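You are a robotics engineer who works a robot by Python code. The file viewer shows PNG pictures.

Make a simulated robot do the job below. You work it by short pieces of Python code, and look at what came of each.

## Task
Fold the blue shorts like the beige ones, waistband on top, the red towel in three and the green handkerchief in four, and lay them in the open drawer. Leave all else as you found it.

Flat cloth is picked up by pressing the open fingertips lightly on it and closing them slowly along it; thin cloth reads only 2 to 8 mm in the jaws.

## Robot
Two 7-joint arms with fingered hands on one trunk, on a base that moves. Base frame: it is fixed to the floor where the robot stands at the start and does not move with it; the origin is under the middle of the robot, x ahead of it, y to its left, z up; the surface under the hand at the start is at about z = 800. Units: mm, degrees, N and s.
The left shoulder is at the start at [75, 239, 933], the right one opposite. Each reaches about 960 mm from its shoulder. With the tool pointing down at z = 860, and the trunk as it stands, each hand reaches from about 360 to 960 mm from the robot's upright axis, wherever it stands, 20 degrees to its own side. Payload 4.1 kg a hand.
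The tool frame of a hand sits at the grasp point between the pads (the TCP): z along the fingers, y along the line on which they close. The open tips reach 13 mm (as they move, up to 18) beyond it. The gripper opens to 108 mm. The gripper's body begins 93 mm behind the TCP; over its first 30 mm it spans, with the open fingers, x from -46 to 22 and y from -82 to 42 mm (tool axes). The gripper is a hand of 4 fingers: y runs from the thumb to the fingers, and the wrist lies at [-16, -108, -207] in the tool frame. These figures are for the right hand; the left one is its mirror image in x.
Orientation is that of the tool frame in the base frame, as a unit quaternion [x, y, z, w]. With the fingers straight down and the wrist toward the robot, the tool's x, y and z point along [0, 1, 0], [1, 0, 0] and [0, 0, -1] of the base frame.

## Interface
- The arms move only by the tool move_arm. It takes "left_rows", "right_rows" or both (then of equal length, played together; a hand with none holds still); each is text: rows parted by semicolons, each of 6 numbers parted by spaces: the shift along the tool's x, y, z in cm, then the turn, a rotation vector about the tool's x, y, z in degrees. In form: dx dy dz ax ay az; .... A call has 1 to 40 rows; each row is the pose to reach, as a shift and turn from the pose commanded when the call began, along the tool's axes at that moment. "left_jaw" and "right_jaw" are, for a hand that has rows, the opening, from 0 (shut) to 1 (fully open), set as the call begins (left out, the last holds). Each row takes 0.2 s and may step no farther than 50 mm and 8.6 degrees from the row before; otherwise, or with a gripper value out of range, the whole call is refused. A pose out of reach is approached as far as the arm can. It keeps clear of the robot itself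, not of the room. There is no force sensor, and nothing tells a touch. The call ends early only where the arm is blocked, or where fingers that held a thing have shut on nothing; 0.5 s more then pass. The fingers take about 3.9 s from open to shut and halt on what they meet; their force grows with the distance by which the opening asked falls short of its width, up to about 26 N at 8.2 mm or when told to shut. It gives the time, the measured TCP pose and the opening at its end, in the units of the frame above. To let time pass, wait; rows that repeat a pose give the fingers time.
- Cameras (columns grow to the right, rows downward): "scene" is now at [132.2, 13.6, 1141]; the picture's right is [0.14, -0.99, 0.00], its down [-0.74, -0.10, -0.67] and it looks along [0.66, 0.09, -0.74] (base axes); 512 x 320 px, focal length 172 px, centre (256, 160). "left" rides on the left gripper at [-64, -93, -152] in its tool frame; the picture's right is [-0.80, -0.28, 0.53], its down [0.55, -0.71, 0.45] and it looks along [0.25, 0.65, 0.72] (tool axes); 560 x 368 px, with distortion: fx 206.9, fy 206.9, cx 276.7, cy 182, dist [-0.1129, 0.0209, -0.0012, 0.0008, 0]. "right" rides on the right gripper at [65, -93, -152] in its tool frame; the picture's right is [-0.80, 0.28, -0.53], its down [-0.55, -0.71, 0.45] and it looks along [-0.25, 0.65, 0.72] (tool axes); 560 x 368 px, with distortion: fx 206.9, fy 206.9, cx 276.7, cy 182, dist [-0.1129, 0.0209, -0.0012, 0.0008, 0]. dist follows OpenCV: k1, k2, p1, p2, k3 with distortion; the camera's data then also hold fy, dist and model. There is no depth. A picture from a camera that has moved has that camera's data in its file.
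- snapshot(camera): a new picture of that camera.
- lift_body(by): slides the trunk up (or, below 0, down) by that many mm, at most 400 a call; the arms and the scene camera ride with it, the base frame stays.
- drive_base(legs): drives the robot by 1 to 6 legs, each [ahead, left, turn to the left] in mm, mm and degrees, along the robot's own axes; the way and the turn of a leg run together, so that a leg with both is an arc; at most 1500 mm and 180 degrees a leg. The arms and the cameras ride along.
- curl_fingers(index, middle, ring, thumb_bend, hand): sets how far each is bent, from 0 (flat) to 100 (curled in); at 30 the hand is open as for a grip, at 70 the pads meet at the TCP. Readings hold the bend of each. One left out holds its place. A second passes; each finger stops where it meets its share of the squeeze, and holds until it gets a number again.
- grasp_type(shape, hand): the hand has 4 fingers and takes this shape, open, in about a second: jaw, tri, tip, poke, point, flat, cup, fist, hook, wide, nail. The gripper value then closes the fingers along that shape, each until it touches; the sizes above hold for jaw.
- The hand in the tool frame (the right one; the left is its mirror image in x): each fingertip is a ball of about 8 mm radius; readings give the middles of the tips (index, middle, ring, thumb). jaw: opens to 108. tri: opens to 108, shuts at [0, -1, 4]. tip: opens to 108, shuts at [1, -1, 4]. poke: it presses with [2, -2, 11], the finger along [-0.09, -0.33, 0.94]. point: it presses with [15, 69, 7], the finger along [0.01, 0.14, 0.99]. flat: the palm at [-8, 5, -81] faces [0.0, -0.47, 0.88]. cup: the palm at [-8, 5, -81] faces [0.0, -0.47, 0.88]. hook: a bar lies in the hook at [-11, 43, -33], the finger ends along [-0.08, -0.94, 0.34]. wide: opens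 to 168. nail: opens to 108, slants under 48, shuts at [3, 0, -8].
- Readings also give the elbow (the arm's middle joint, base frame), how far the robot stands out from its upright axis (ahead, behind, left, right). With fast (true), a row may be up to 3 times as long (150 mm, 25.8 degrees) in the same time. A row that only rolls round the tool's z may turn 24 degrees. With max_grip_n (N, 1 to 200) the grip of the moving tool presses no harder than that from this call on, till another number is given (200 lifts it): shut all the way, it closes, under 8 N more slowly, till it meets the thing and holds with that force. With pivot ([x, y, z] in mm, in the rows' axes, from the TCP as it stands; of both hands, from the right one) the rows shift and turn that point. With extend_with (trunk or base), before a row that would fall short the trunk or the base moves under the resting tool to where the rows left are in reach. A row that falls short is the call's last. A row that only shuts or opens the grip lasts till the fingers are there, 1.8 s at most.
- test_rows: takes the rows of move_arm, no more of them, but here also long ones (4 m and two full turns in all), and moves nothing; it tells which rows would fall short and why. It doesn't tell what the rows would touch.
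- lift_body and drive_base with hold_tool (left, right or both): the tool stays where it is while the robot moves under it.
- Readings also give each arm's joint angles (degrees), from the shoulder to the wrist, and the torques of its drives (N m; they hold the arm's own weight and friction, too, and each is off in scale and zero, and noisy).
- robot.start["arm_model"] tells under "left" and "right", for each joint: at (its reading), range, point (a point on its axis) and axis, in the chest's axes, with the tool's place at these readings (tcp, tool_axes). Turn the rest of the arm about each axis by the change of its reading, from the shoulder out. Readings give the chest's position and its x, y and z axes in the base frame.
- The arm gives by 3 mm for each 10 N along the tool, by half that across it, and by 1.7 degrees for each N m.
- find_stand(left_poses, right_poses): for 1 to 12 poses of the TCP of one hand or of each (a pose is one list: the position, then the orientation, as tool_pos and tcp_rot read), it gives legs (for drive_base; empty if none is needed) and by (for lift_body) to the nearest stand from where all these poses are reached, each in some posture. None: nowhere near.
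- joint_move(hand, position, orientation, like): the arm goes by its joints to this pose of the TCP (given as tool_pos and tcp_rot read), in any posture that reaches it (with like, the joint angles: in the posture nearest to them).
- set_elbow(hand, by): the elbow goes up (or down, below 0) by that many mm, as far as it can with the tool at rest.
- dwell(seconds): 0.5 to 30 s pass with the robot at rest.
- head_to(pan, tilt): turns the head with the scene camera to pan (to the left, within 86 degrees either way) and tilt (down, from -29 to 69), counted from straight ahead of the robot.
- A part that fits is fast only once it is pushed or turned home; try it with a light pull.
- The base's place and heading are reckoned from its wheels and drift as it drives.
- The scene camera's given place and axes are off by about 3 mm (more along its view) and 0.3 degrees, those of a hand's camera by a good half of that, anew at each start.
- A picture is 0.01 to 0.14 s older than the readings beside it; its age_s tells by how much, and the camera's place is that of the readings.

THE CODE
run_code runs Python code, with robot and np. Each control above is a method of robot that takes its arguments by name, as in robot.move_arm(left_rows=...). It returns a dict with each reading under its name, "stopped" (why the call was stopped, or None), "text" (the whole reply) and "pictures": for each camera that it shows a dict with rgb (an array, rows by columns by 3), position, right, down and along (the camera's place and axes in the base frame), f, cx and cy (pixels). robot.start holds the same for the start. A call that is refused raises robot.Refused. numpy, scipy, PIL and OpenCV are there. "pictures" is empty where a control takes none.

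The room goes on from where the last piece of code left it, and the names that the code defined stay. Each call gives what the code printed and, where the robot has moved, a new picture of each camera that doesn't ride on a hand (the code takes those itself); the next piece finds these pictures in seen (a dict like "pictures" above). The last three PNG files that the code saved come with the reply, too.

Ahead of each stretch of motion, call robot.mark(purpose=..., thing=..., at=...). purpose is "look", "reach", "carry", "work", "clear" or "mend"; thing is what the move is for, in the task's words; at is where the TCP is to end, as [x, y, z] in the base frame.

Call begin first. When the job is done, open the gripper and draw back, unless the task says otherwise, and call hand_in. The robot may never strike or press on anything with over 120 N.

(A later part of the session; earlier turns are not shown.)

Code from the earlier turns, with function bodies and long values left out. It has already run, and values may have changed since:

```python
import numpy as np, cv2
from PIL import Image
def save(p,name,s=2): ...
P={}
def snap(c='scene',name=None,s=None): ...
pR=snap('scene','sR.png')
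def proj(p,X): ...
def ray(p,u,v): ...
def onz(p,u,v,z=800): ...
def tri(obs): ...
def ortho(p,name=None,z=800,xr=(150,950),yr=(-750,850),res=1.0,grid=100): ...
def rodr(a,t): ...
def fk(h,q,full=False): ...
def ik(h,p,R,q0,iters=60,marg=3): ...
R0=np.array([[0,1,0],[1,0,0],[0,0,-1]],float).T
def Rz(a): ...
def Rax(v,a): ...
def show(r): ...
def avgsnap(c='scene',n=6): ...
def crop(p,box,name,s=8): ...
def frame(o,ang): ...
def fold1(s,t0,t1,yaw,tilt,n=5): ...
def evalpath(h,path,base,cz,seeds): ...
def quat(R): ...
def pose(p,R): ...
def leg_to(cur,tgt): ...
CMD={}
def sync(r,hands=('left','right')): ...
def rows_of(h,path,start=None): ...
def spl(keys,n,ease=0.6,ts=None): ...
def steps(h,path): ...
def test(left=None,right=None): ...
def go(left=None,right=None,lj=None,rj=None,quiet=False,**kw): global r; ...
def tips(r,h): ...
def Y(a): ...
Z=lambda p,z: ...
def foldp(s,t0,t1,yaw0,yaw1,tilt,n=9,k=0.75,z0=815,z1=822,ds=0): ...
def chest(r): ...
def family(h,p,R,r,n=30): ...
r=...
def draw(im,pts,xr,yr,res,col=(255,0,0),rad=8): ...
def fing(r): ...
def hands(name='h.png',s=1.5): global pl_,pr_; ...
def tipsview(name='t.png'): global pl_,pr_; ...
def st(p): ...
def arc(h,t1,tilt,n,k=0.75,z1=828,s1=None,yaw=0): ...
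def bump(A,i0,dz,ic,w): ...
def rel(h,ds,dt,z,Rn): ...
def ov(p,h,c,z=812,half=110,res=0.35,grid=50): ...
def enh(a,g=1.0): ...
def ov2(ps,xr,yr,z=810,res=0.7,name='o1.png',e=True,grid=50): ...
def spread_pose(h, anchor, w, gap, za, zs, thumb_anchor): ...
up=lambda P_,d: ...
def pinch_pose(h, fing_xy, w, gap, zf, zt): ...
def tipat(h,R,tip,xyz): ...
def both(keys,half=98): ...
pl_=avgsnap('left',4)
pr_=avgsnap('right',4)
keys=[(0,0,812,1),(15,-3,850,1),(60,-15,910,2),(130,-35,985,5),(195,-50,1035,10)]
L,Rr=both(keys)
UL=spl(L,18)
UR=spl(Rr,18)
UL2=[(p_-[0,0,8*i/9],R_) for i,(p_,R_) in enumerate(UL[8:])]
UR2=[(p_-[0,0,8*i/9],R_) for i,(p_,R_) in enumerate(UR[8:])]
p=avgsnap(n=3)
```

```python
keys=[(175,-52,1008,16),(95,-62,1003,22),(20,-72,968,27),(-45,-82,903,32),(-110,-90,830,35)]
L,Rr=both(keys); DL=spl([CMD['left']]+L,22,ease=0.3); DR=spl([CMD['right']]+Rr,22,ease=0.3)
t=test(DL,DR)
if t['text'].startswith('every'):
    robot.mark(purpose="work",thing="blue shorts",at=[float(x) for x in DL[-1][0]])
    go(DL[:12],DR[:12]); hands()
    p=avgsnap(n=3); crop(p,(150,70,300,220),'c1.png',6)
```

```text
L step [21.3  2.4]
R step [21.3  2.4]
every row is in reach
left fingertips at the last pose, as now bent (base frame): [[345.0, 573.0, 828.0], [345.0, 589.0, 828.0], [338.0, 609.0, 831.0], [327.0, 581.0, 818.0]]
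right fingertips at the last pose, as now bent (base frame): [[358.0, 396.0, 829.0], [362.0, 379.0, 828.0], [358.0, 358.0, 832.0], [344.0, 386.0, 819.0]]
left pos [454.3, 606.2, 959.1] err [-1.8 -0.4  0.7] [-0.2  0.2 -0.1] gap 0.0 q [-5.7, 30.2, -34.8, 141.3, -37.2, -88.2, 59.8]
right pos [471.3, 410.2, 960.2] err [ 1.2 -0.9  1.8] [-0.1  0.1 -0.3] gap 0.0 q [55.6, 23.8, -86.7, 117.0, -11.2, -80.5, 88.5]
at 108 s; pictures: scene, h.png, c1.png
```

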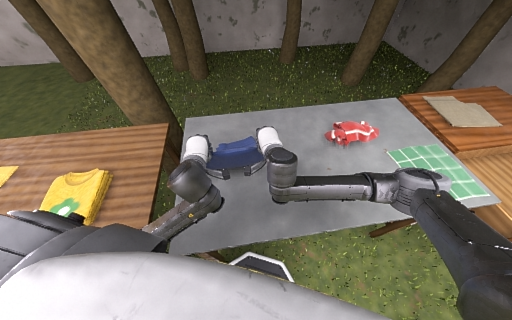

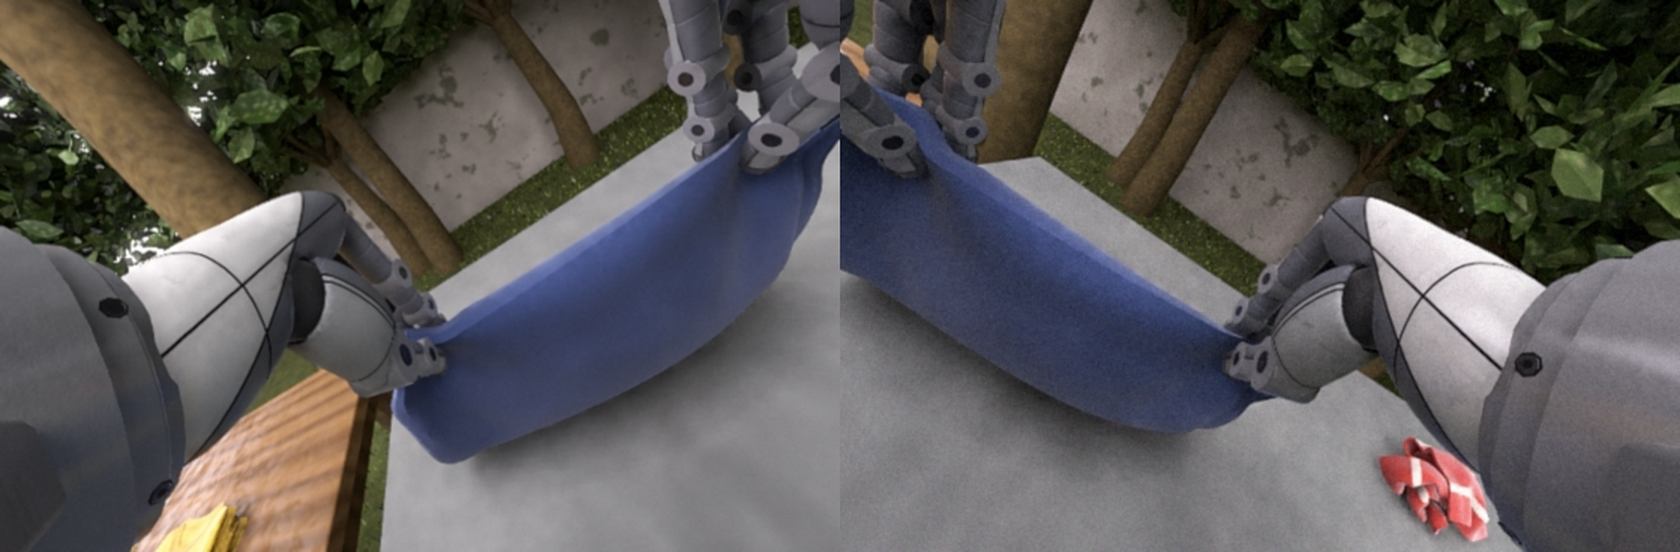

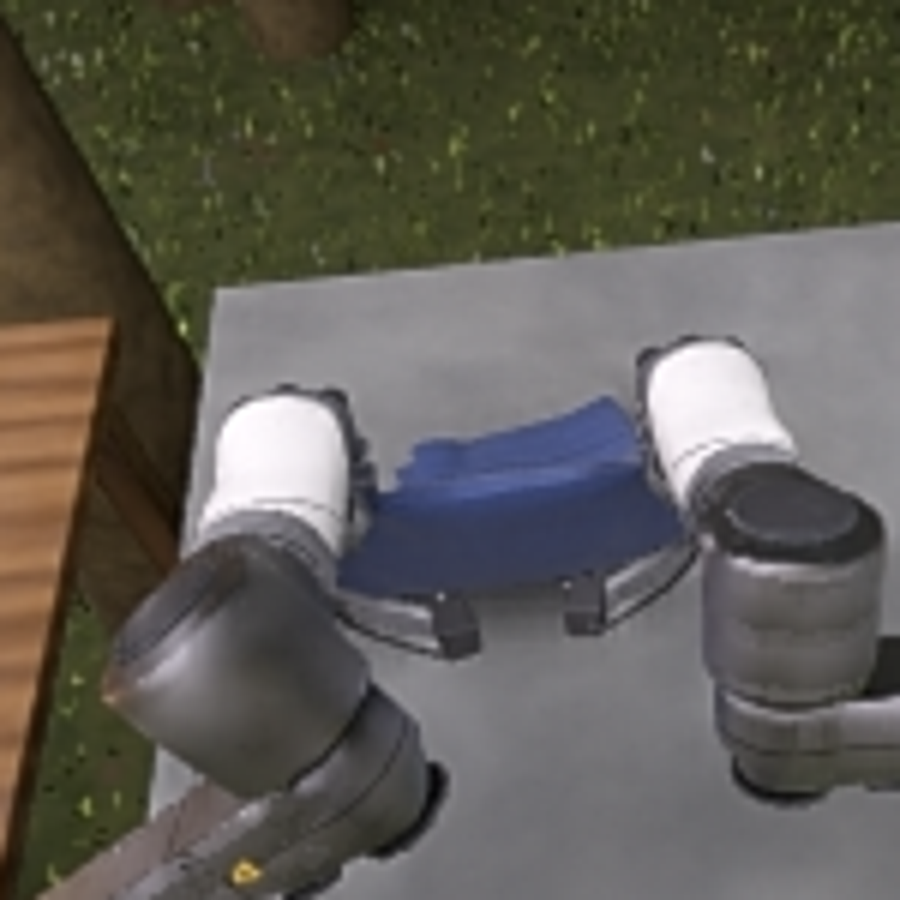

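```python
go(DL[12:],DR[12:]); hands('h0.png')
keys=[(-112,-90,831,35),(-135,-90,838,35),(-160,-90,860,32),(-165,-90,915,20)]
L,Rr=both(keys)
a=[L[0]]*4+spl(L,9,ease=0.3); b=[Rr[0]]*4+spl(Rr,9,ease=0.3)
t=test(a,b)
if t['text'].startswith('every'):
    robot.mark(purpose="clear",thing="blue shorts",at=[float(x) for x in a[-1][0]])
    go(a,b,lj=0.27,rj=0.27); hands()
    pl_=avgsnap('left',4); pr_=avgsnap('right',4); p=avgsnap(n=3)
    ov2([p,pl_,pr_],(250,700),(300,700),z=810)
```

```text
left pos [338.7, 582.0, 831.0] err [-1.5 -0.1  1. ] [-0.3  0.1  0.1] gap 0.0 q [-24.6, 28.0, -48.6, 121.6, -72.7, -71.0, 89.9]
right pos [354.8, 385.8, 831.6] err [ 0.6 -0.8  1.6] [-0.   0.2  0.1] gap 0.0 q [37.8, 28.9, -101.2, 111.9, -44.1, -76.7, 101.3]
L step [16.3  2.8]
R step [16.3  2.8]
left hand would fall short: row 11, 12, 13 (row 11: the arm would meet the robot's body; short by 12.0 mm and 3.0 degrees; the last pose is in reach with the trunk moved by 100.0 mm; with extend_with the robot looks for a place from which the rows are in reach)
left fingertips at the last pose, as now bent (base frame): [[289.0, 568.0, 912.0], [290.0, 589.0, 912.0], [283.0, 605.0, 916.0], [270.0, 577.0, 907.0]]
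right fingertips at the last pose, as now bent (base frame): [[303.0, 392.0, 913.0], [307.0, 376.0, 912.0], [304.0, 355.0, 916.0], [287.0, 381.0, 907.0]]
at 111 s; pictures: scene, h0.png
```

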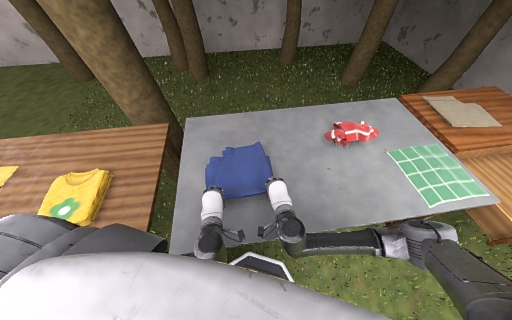

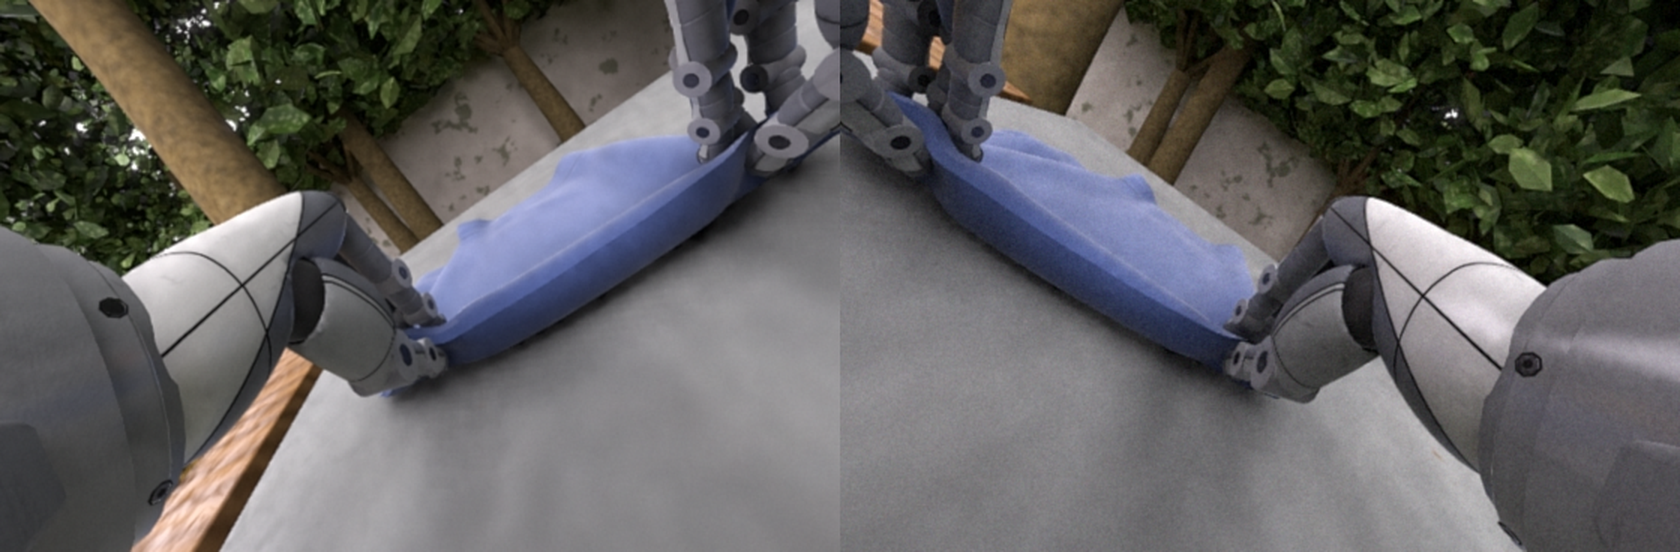

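```python
keys=[(-112,-90,831,35),(-133,-90,838,35),(-150,-90,858,35),(-140,-90,905,35)]
L,Rr=both(keys)
a=[L[0]]*4+spl(L,9,ease=0.3); b=[Rr[0]]*4+spl(Rr,9,ease=0.3)
t=test(a,b)
if t['text'].startswith('every'):
    robot.mark(purpose="clear",thing="blue shorts",at=[float(x) for x in a[-1][0]])
    go(a,b,lj=0.27,rj=0.27); hands()
    pl_=avgsnap('left',4); pr_=avgsnap('right',4); p=avgsnap(n=3)
    ov2([p,pl_,pr_],(250,700),(300,700),z=810)
```

```text
L step [13.4  0. ]
R step [13.4  0. ]
every row is in reach
left fingertips at the last pose, as now bent (base frame): [[315.0, 570.0, 903.0], [316.0, 591.0, 904.0], [308.0, 607.0, 906.0], [298.0, 579.0, 893.0]]
right fingertips at the last pose, as now bent (base frame): [[329.0, 393.0, 904.0], [332.0, 378.0, 904.0], [329.0, 356.0, 906.0], [315.0, 383.0, 894.0]]
left pos [309.0, 579.5, 906.2] err [-1.3 -0.5  1.2] [0.1 0.2 0. ] gap 29.4 q [-27.4, 25.4, -52.2, 134.6, -74.4, -75.7, 76.5]
right pos [325.1, 384.1, 906.7] err [ 0.8 -0.4  1.7] [-0.   0.2  0.1] gap 29.8 q [39.2, 30.6, -100.5, 126.8, -41.3, -85.9, 92.1]
at 114 s; pictures: scene, h.png, o1.png
```

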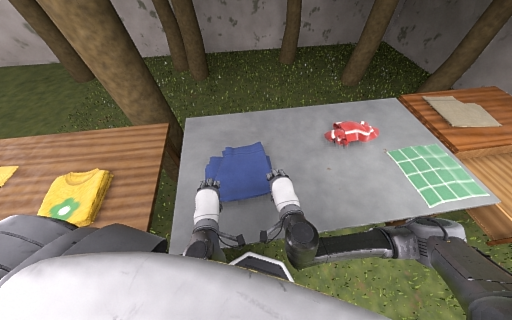

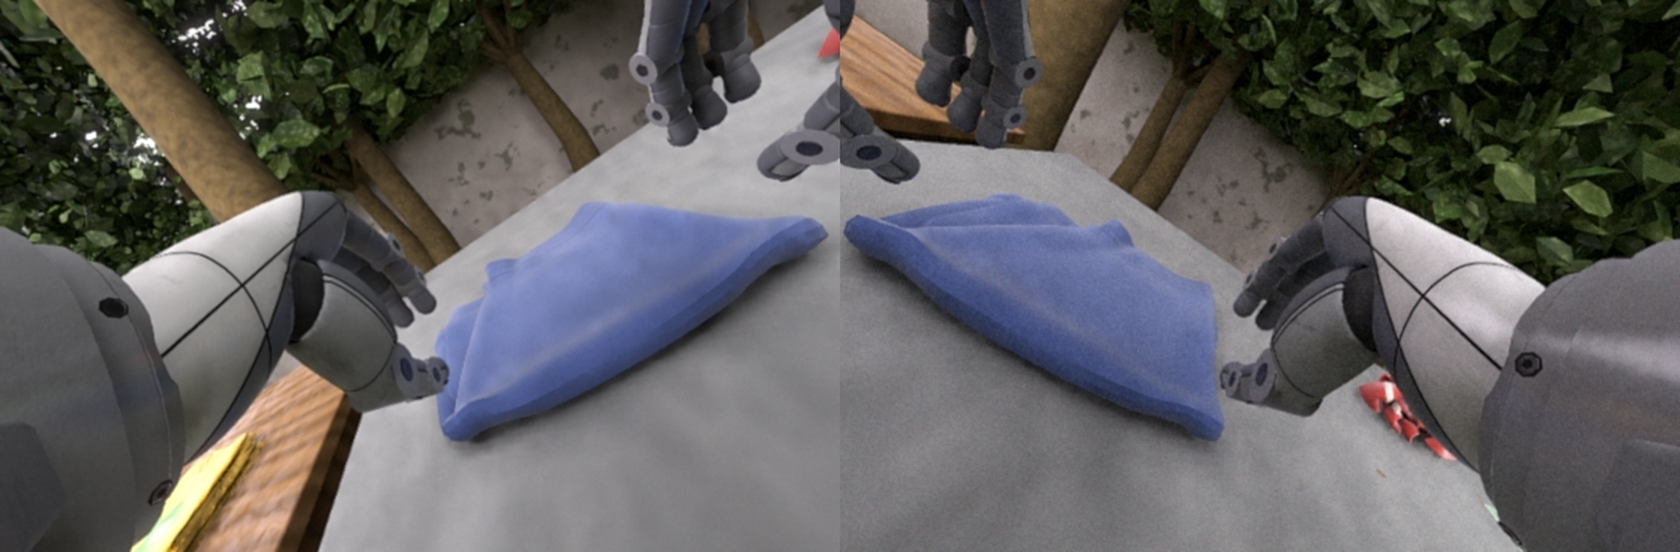

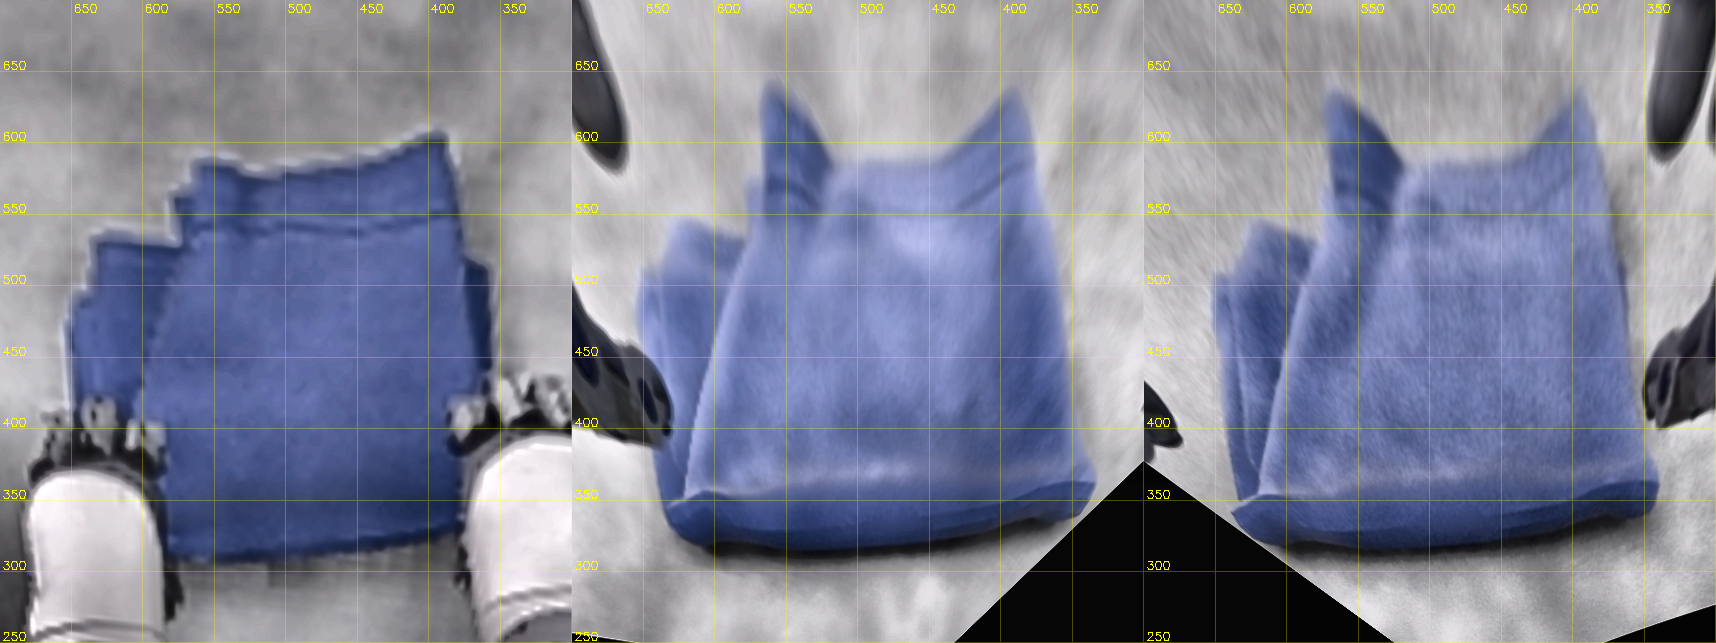

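```python
print(r['left_elbow'],r['right_elbow'])
robot.mark(purpose="reach",thing="red towel",at=[353,6,906])
lg=leg_to(r['robot x, y, heading'],(-55,-45,3.4)); print(lg)
r=robot.drive_base(legs=[lg]); print(r['stopped'])
r=robot.head_to(pan=0,tilt=52)
show(r); sync(r)
pT=avgsnap(n=6); pl_=avgsnap('left',4); pr_=avgsnap('right',4)
c=proj(pT,[640,-90,820]).astype(int); crop(pT,(c[0]-50,c[1]-35,c[0]+50,c[1]+35),'c1.png',14)
hands(); _=ortho(pT,'o1.png',xr=(100,950),yr=(-750,750),res=1.2)
```

```text
[-40.0, 872.0, 941.0] [88.0, 21.0, 1000.0]
[104.11496690873238, -529.6978084658537, 23.799999999999997]
None
stopped None
clock 118.4
left_tool_pos [265.8, 184.9, 906.1]
left_tcp_rot [0.492, 0.818, 0.258, 0.153]
left_finger_gap 29.4
left_joint angles [-27.5, 25.5, -52.2, 134.6, -74.6, -75.7, 76.7]
left_elbow [-172.0, 311.0, 941.0]
right_tool_pos [360.1, 12.4, 906.6]
right_tcp_rot [0.491, 0.818, 0.256, 0.154]
right_finger_gap 29.8
right_joint angles [39.2, 30.6, -100.5, 126.8, -41.3, -86.0, 92.2]
right_elbow [290.0, -416.0, 1000.0]
robot x, y, heading [-48.3, -52.3, 3.2]
chest position [-49.4, -52.7, 1262.2]
at 118 s; pictures: scene, c1.png, h.png, o1.png
```

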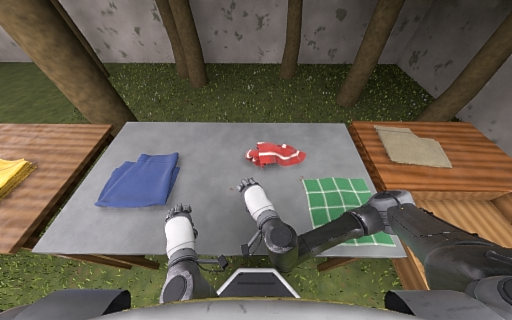

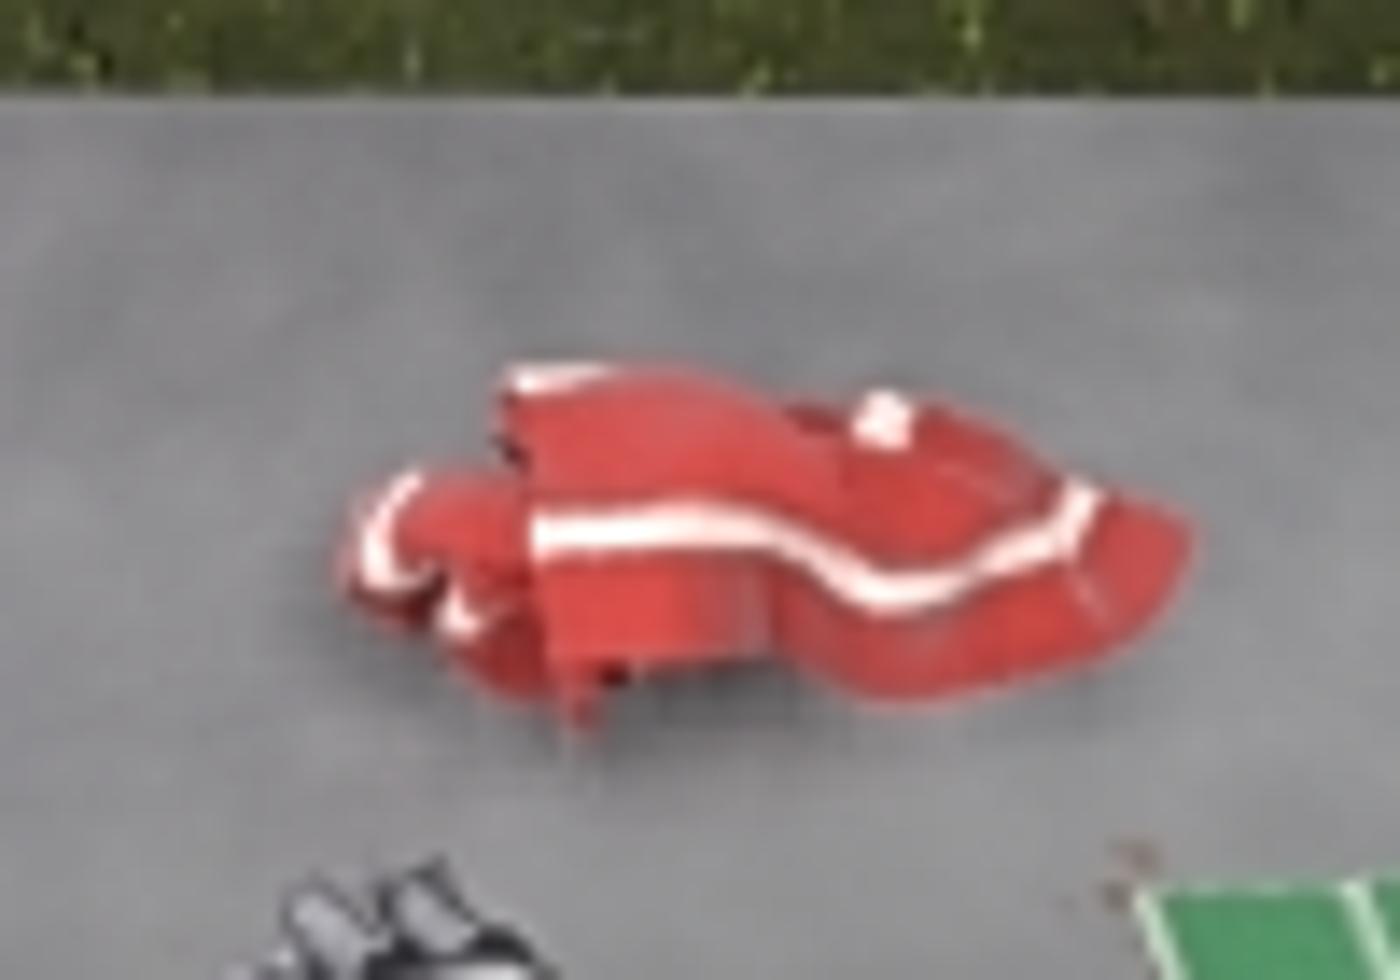

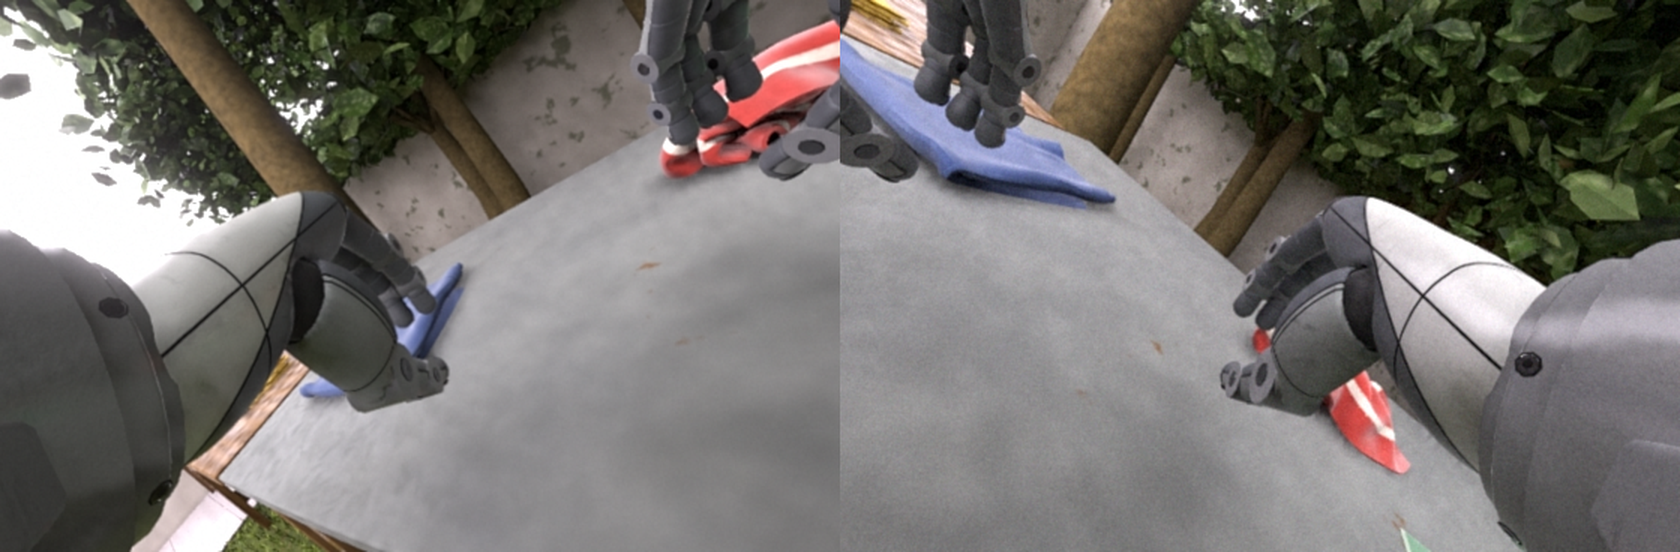

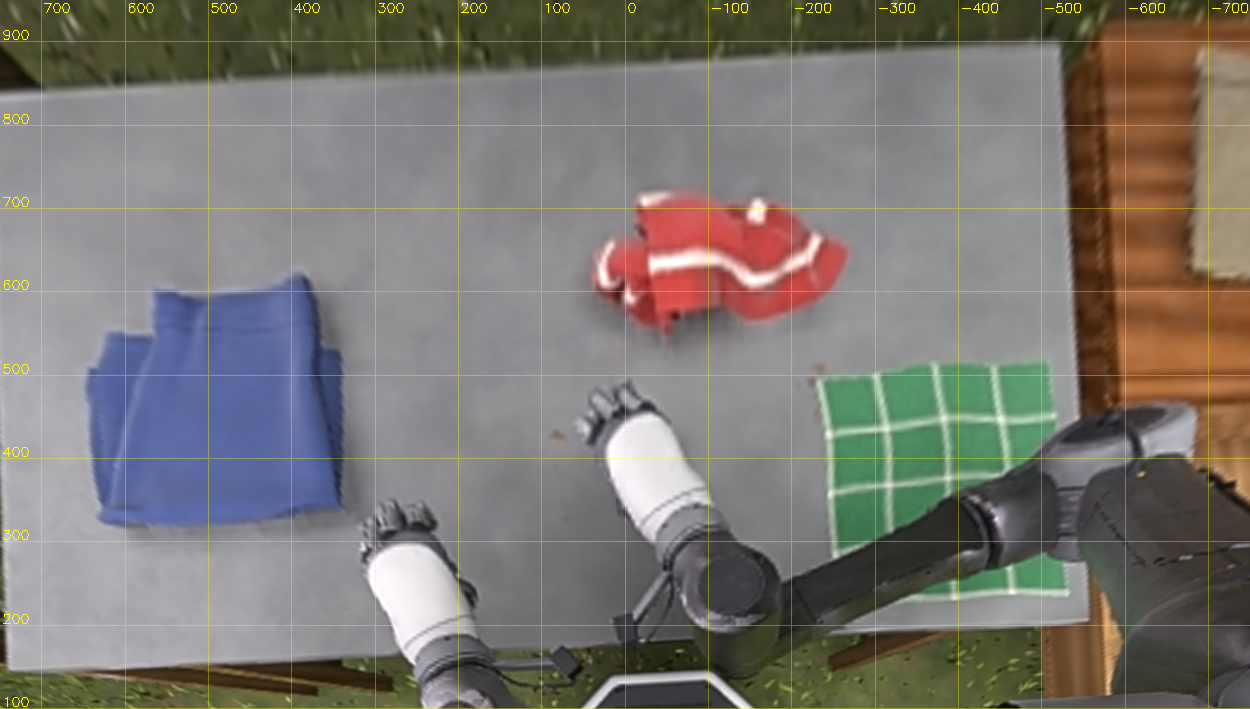

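```python
crop(P['scene'],(255,85,365,145),'c1.png',13)
crop(P['right'],(215,240,360,350),'c2.png',9)
crop(pR,(0,140,145,250),'c3.png',9)
```

```text
at 118 s; pictures: c1.png, c2.png, c3.png
```

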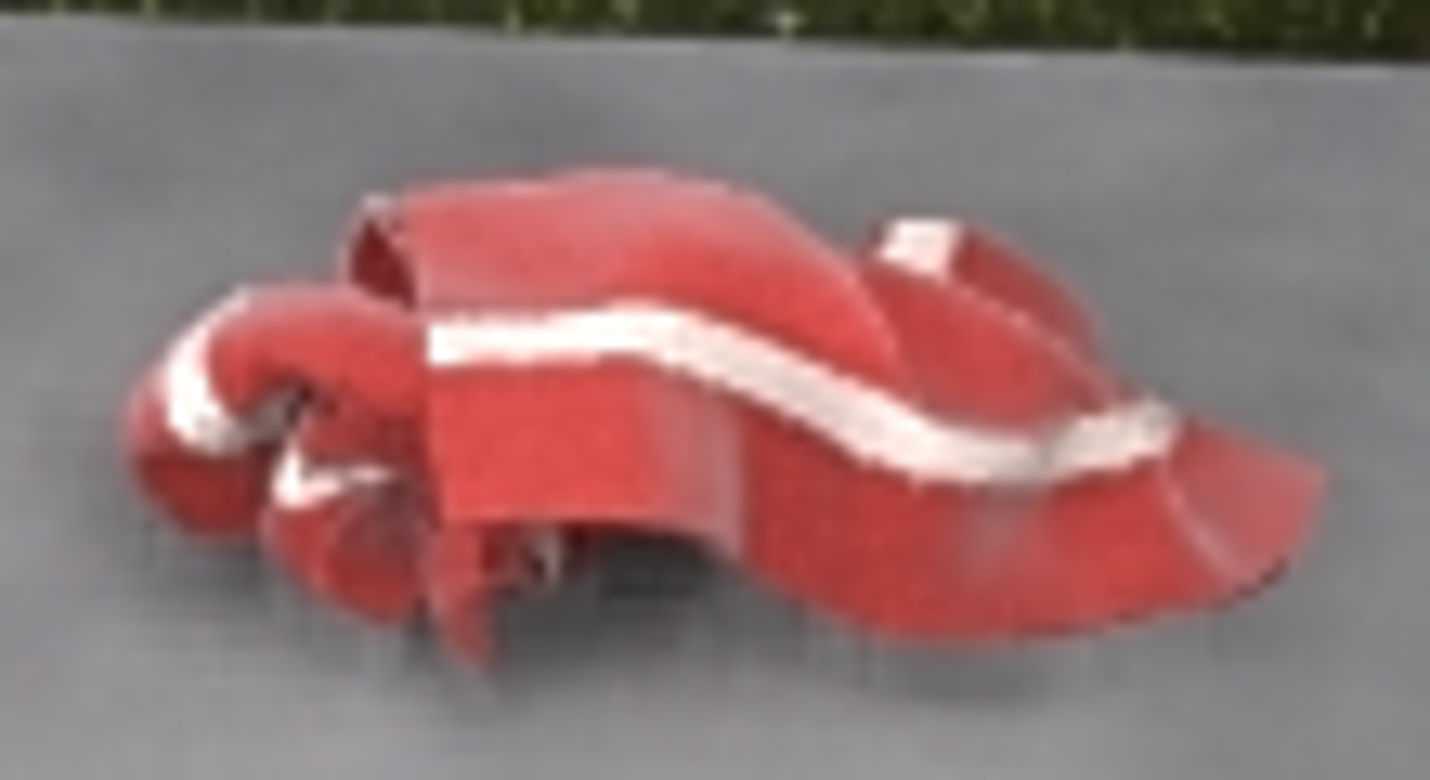

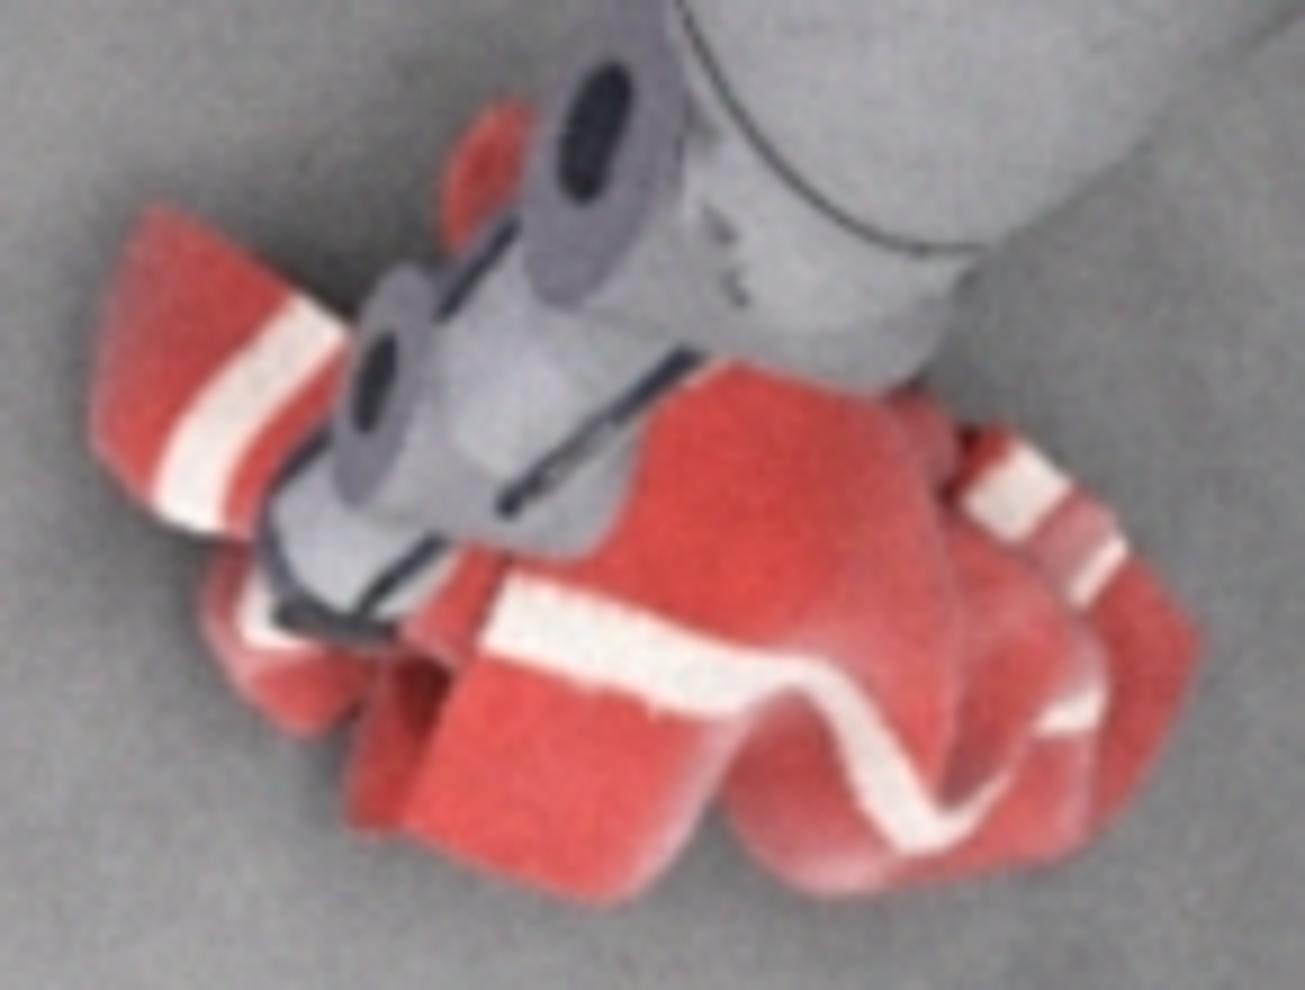

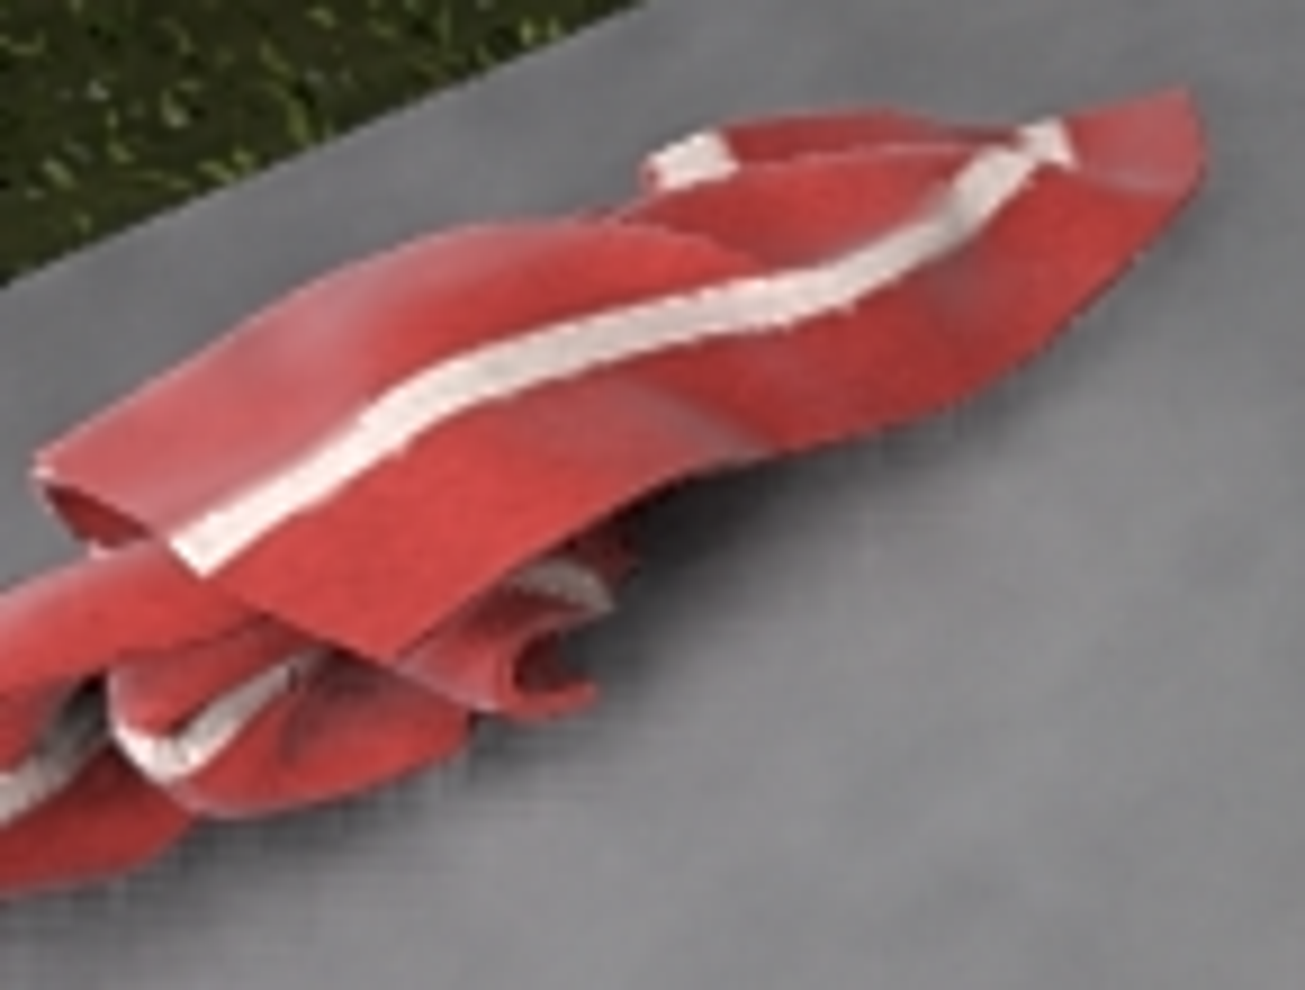

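```python
A_=lambda u,v:(P['scene'],255+u/13,85+v/13); B_=lambda u,v:(P['right'],215+u/9-.5,240+v/9-.5); C_=lambda u,v:(pR,u/9,140+v/9)
def T(n,*o):
    X,e=tri(list(o)); print(n,np.round(X),np.round(np.abs(e).max(),1)); return X
T('Lcorner',A_(445,520),B_(400,830),C_(385,660))
T('Lstripe lo',A_(430,365),B_(478,648),C_(205,578))
T('Lstripe hi',A_(428,325),B_(510,575),C_(168,540))
T('Rcorner',A_(1325,462),B_(1203,635),C_(1187,88))
T('Rstripe',A_(1185,420),B_(1128,548),C_(1062,120))
T('ridge end',A_(1235,582),C_(1165,195),B_(1085,845))
T('2nd stripe',A_(950,275),B_(1030,540),C_(735,168))
T('edge top',A_(660,518),B_(610,905),C_(640,490))
T('edge low',A_(880,640),B_(830,895),C_(830,445))
T('under',A_(485,668),B_(350,828),C_(597,700))
print(np.round(onz(pT,*(np.array(c)-[50,35]+np.array([1195,520])/14),808)),np.round(onz(pT,*(np.array(c)-[50,35]+np.array([552,660])/14),838)))
```

```text
Lcorner [555. -21. 838.] 3.7
Lstripe lo [584. -14. 859.] 4.3
Lstripe hi [596. -13. 863.] 4.3
Rcorner [ 663. -252.  800.] 1.8
Rstripe [ 673. -217.  805.] 2.0
ridge end [ 603. -213.  806.] 2.4
2nd stripe [ 646. -137.  856.] 2.7
edge top [557. -68. 840.] 1.9
edge low [ 565. -117.  819.] 8.7
under [556. -35. 797.] 3.3
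[ 647. -266.  808.] [549. -39. 838.]
at 118 s; pictures: none, as the robot has not moved
```

```python
def YT(yaw,tilt): return Rz(yaw)@Rax([0,1,0],-tilt)@R0
a=spl([CMD['left'],(np.array([400,70,905.]),YT(12,40)),(np.array([490,-25,880.]),YT(0,45))],16)
b=spl([CMD['right'],(np.array([480,-150,925.]),YT(40,18)),(np.array([630,-250,870.]),YT(55,0))],16)
t=test(a,b)
if t['text'].startswith('every'):
    robot.mark(purpose="reach",thing="red towel",at=[490,-25,880])
    go(a,b,lj=0.45,rj=0.4); hands()
    pl_=avgsnap('left',4); pr_=avgsnap('right',4); pT2=avgsnap(n=3)
    crop(pl_,(220,80,460,320),'c1.png',5); crop(pr_,(120,100,360,340),'c2.png',5)
```

```text
L step [25.7  2.5]
R step [31.   3.9]
every row is in reach
left fingertips at the last pose, as now bent (base frame): [[509.0, -34.0, 893.0], [509.0, -15.0, 893.0], [506.0, 2.0, 896.0], [476.0, -24.0, 862.0]]
right fingertips at the last pose, as now bent (base frame): [[635.0, -226.0, 867.0], [651.0, -236.0, 867.0], [666.0, -247.0, 871.0], [618.0, -269.0, 868.0]]
left pos [490.9, -24.3, 880.2] err [0.9 0.7 0.2] [ 0.2  0.1 -0. ] gap 47.7 q [5.4, 11.6, -54.7, 102.6, -65.2, -55.8, 77.1]
right pos [630.5, -249.7, 870.3] err [0.5 0.3 0.3] [ 0.3 -0.1 -0.2] gap 41.3 q [84.8, 57.8, -127.9, 91.1, 18.8, 6.1, 74.0]
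at 123 s; pictures: scene, h.png, c1.png, c2.png
```

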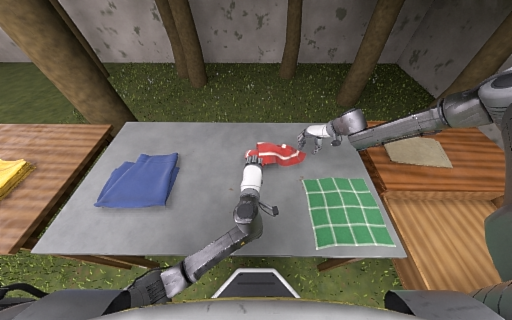

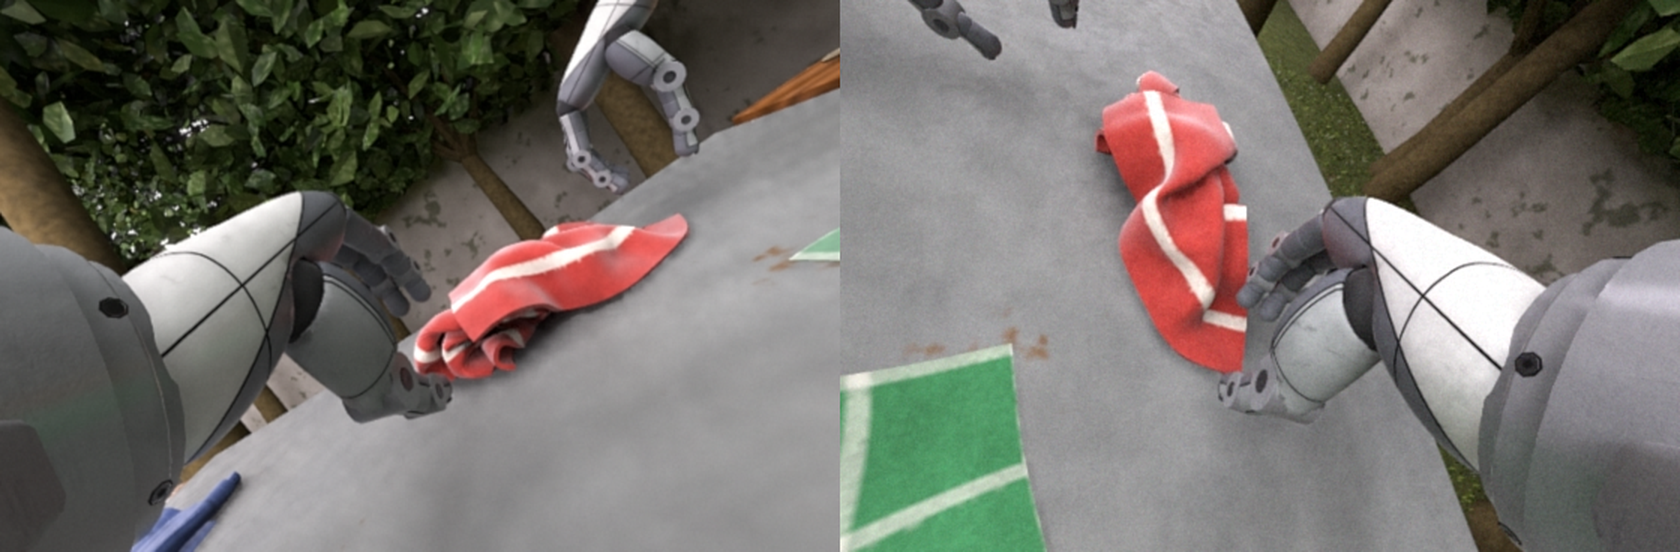

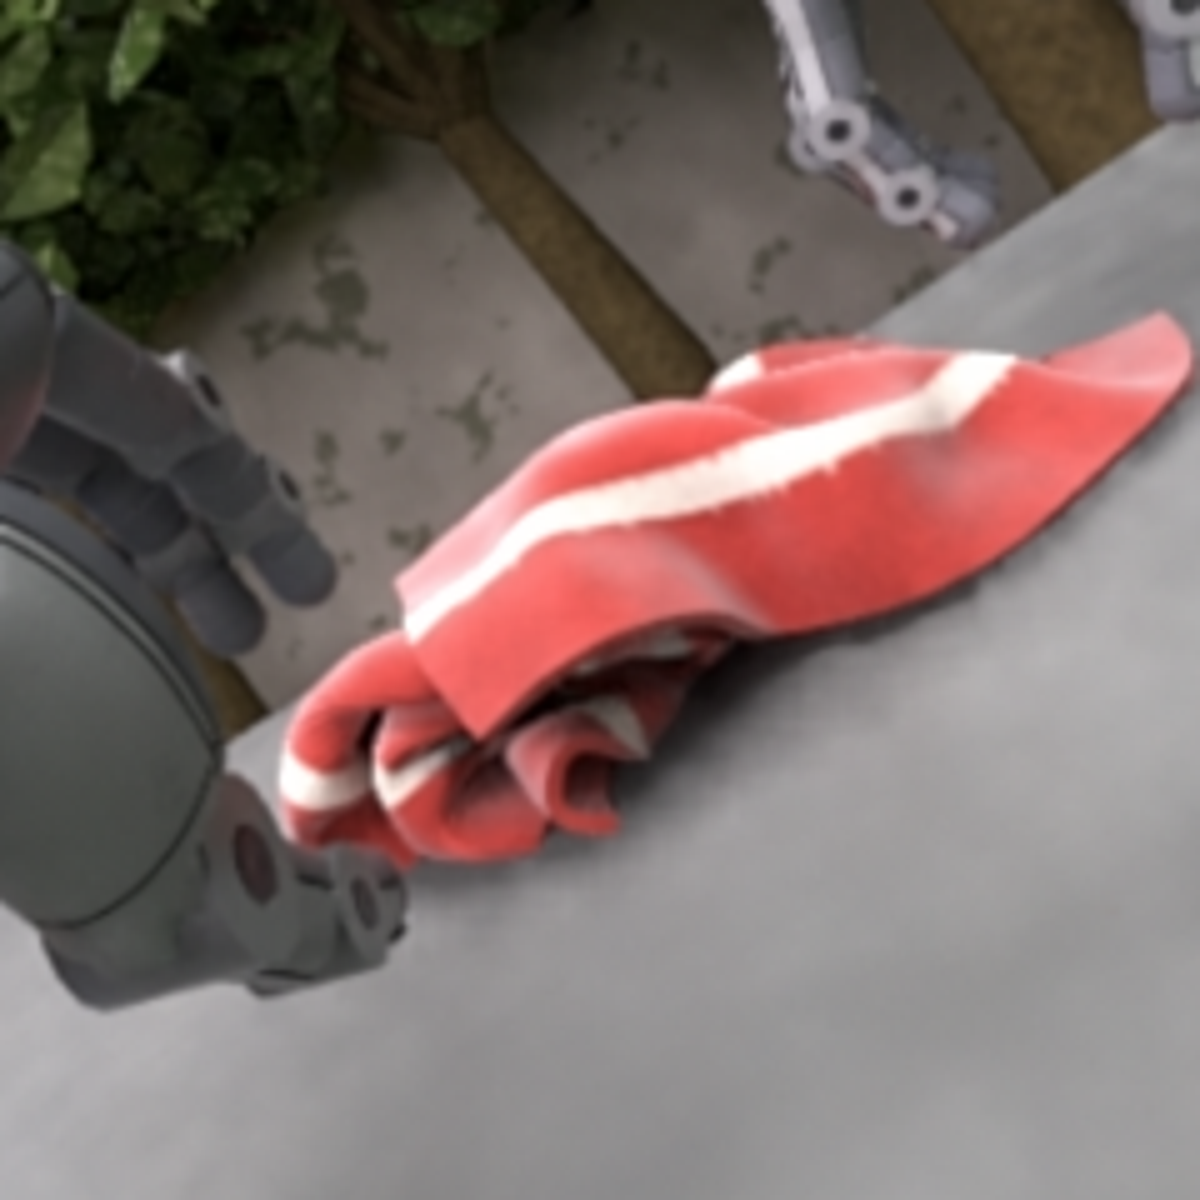

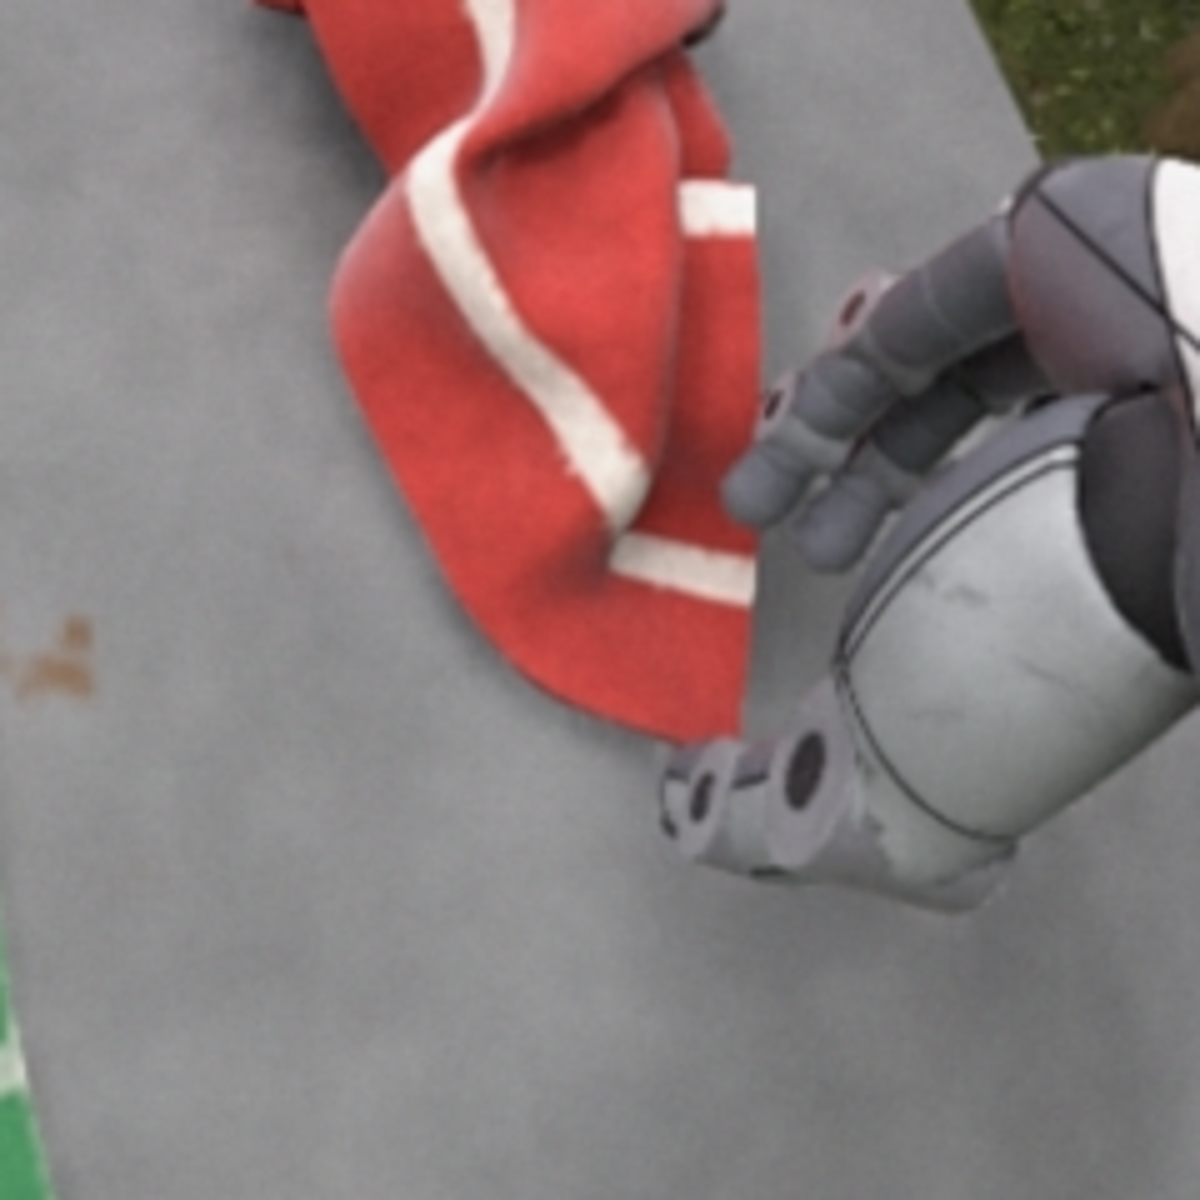

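```python
crop(pr_,(150,30,280,140),'c2.png',9)
Lc=lambda u,v:(pl_,220+u/5-.5,80+v/5-.5); Rc=lambda u,v:(pr_,120+u/5-.5,100+v/5-.5); Rf=lambda u,v:(pr_,(u-840)/1.5-.5,v/1.5-.5)
T('Lcorner',Lc(480,738),Rf(1103,110))
T('Lstripe lo',Lc(410,640),Rf(1143,92))
T('under tip',Lc(617,830),Rf(1096,150))
T('Rcorner',Lc(1163,312),Rc(738,752))
T('ridge stripe',Lc(1015,358),Rc(625,528))
print('R stripe end',onz(*Rc(752,605),803),'edge',onz(*Rc(510,660),803),onz(*Rc(660,738),803),onz(*Rc(738,752),803))
a_=ov(pr_,'right',(645,-230),z=803,half=90,res=0.25); Image.fromarray(a_).save('o1.png')
```

```text
Lcorner [557. -35. 837.] 1.2
Lstripe lo [585. -29. 861.] 1.0
under tip [557. -49. 801.] 0.2
Rcorner [ 660. -264.  802.] 0.8
ridge stripe [ 632. -211.  822.] 1.4
R stripe end [ 673.84799036 -227.64595234  803.        ] edge [ 607.2988125  -236.26242201  803.        ] [ 640.33355643 -257.7363244   803.        ] [ 660.22468866 -263.7823683   803.        ]
at 123 s; pictures: c2.png, o1.png
```

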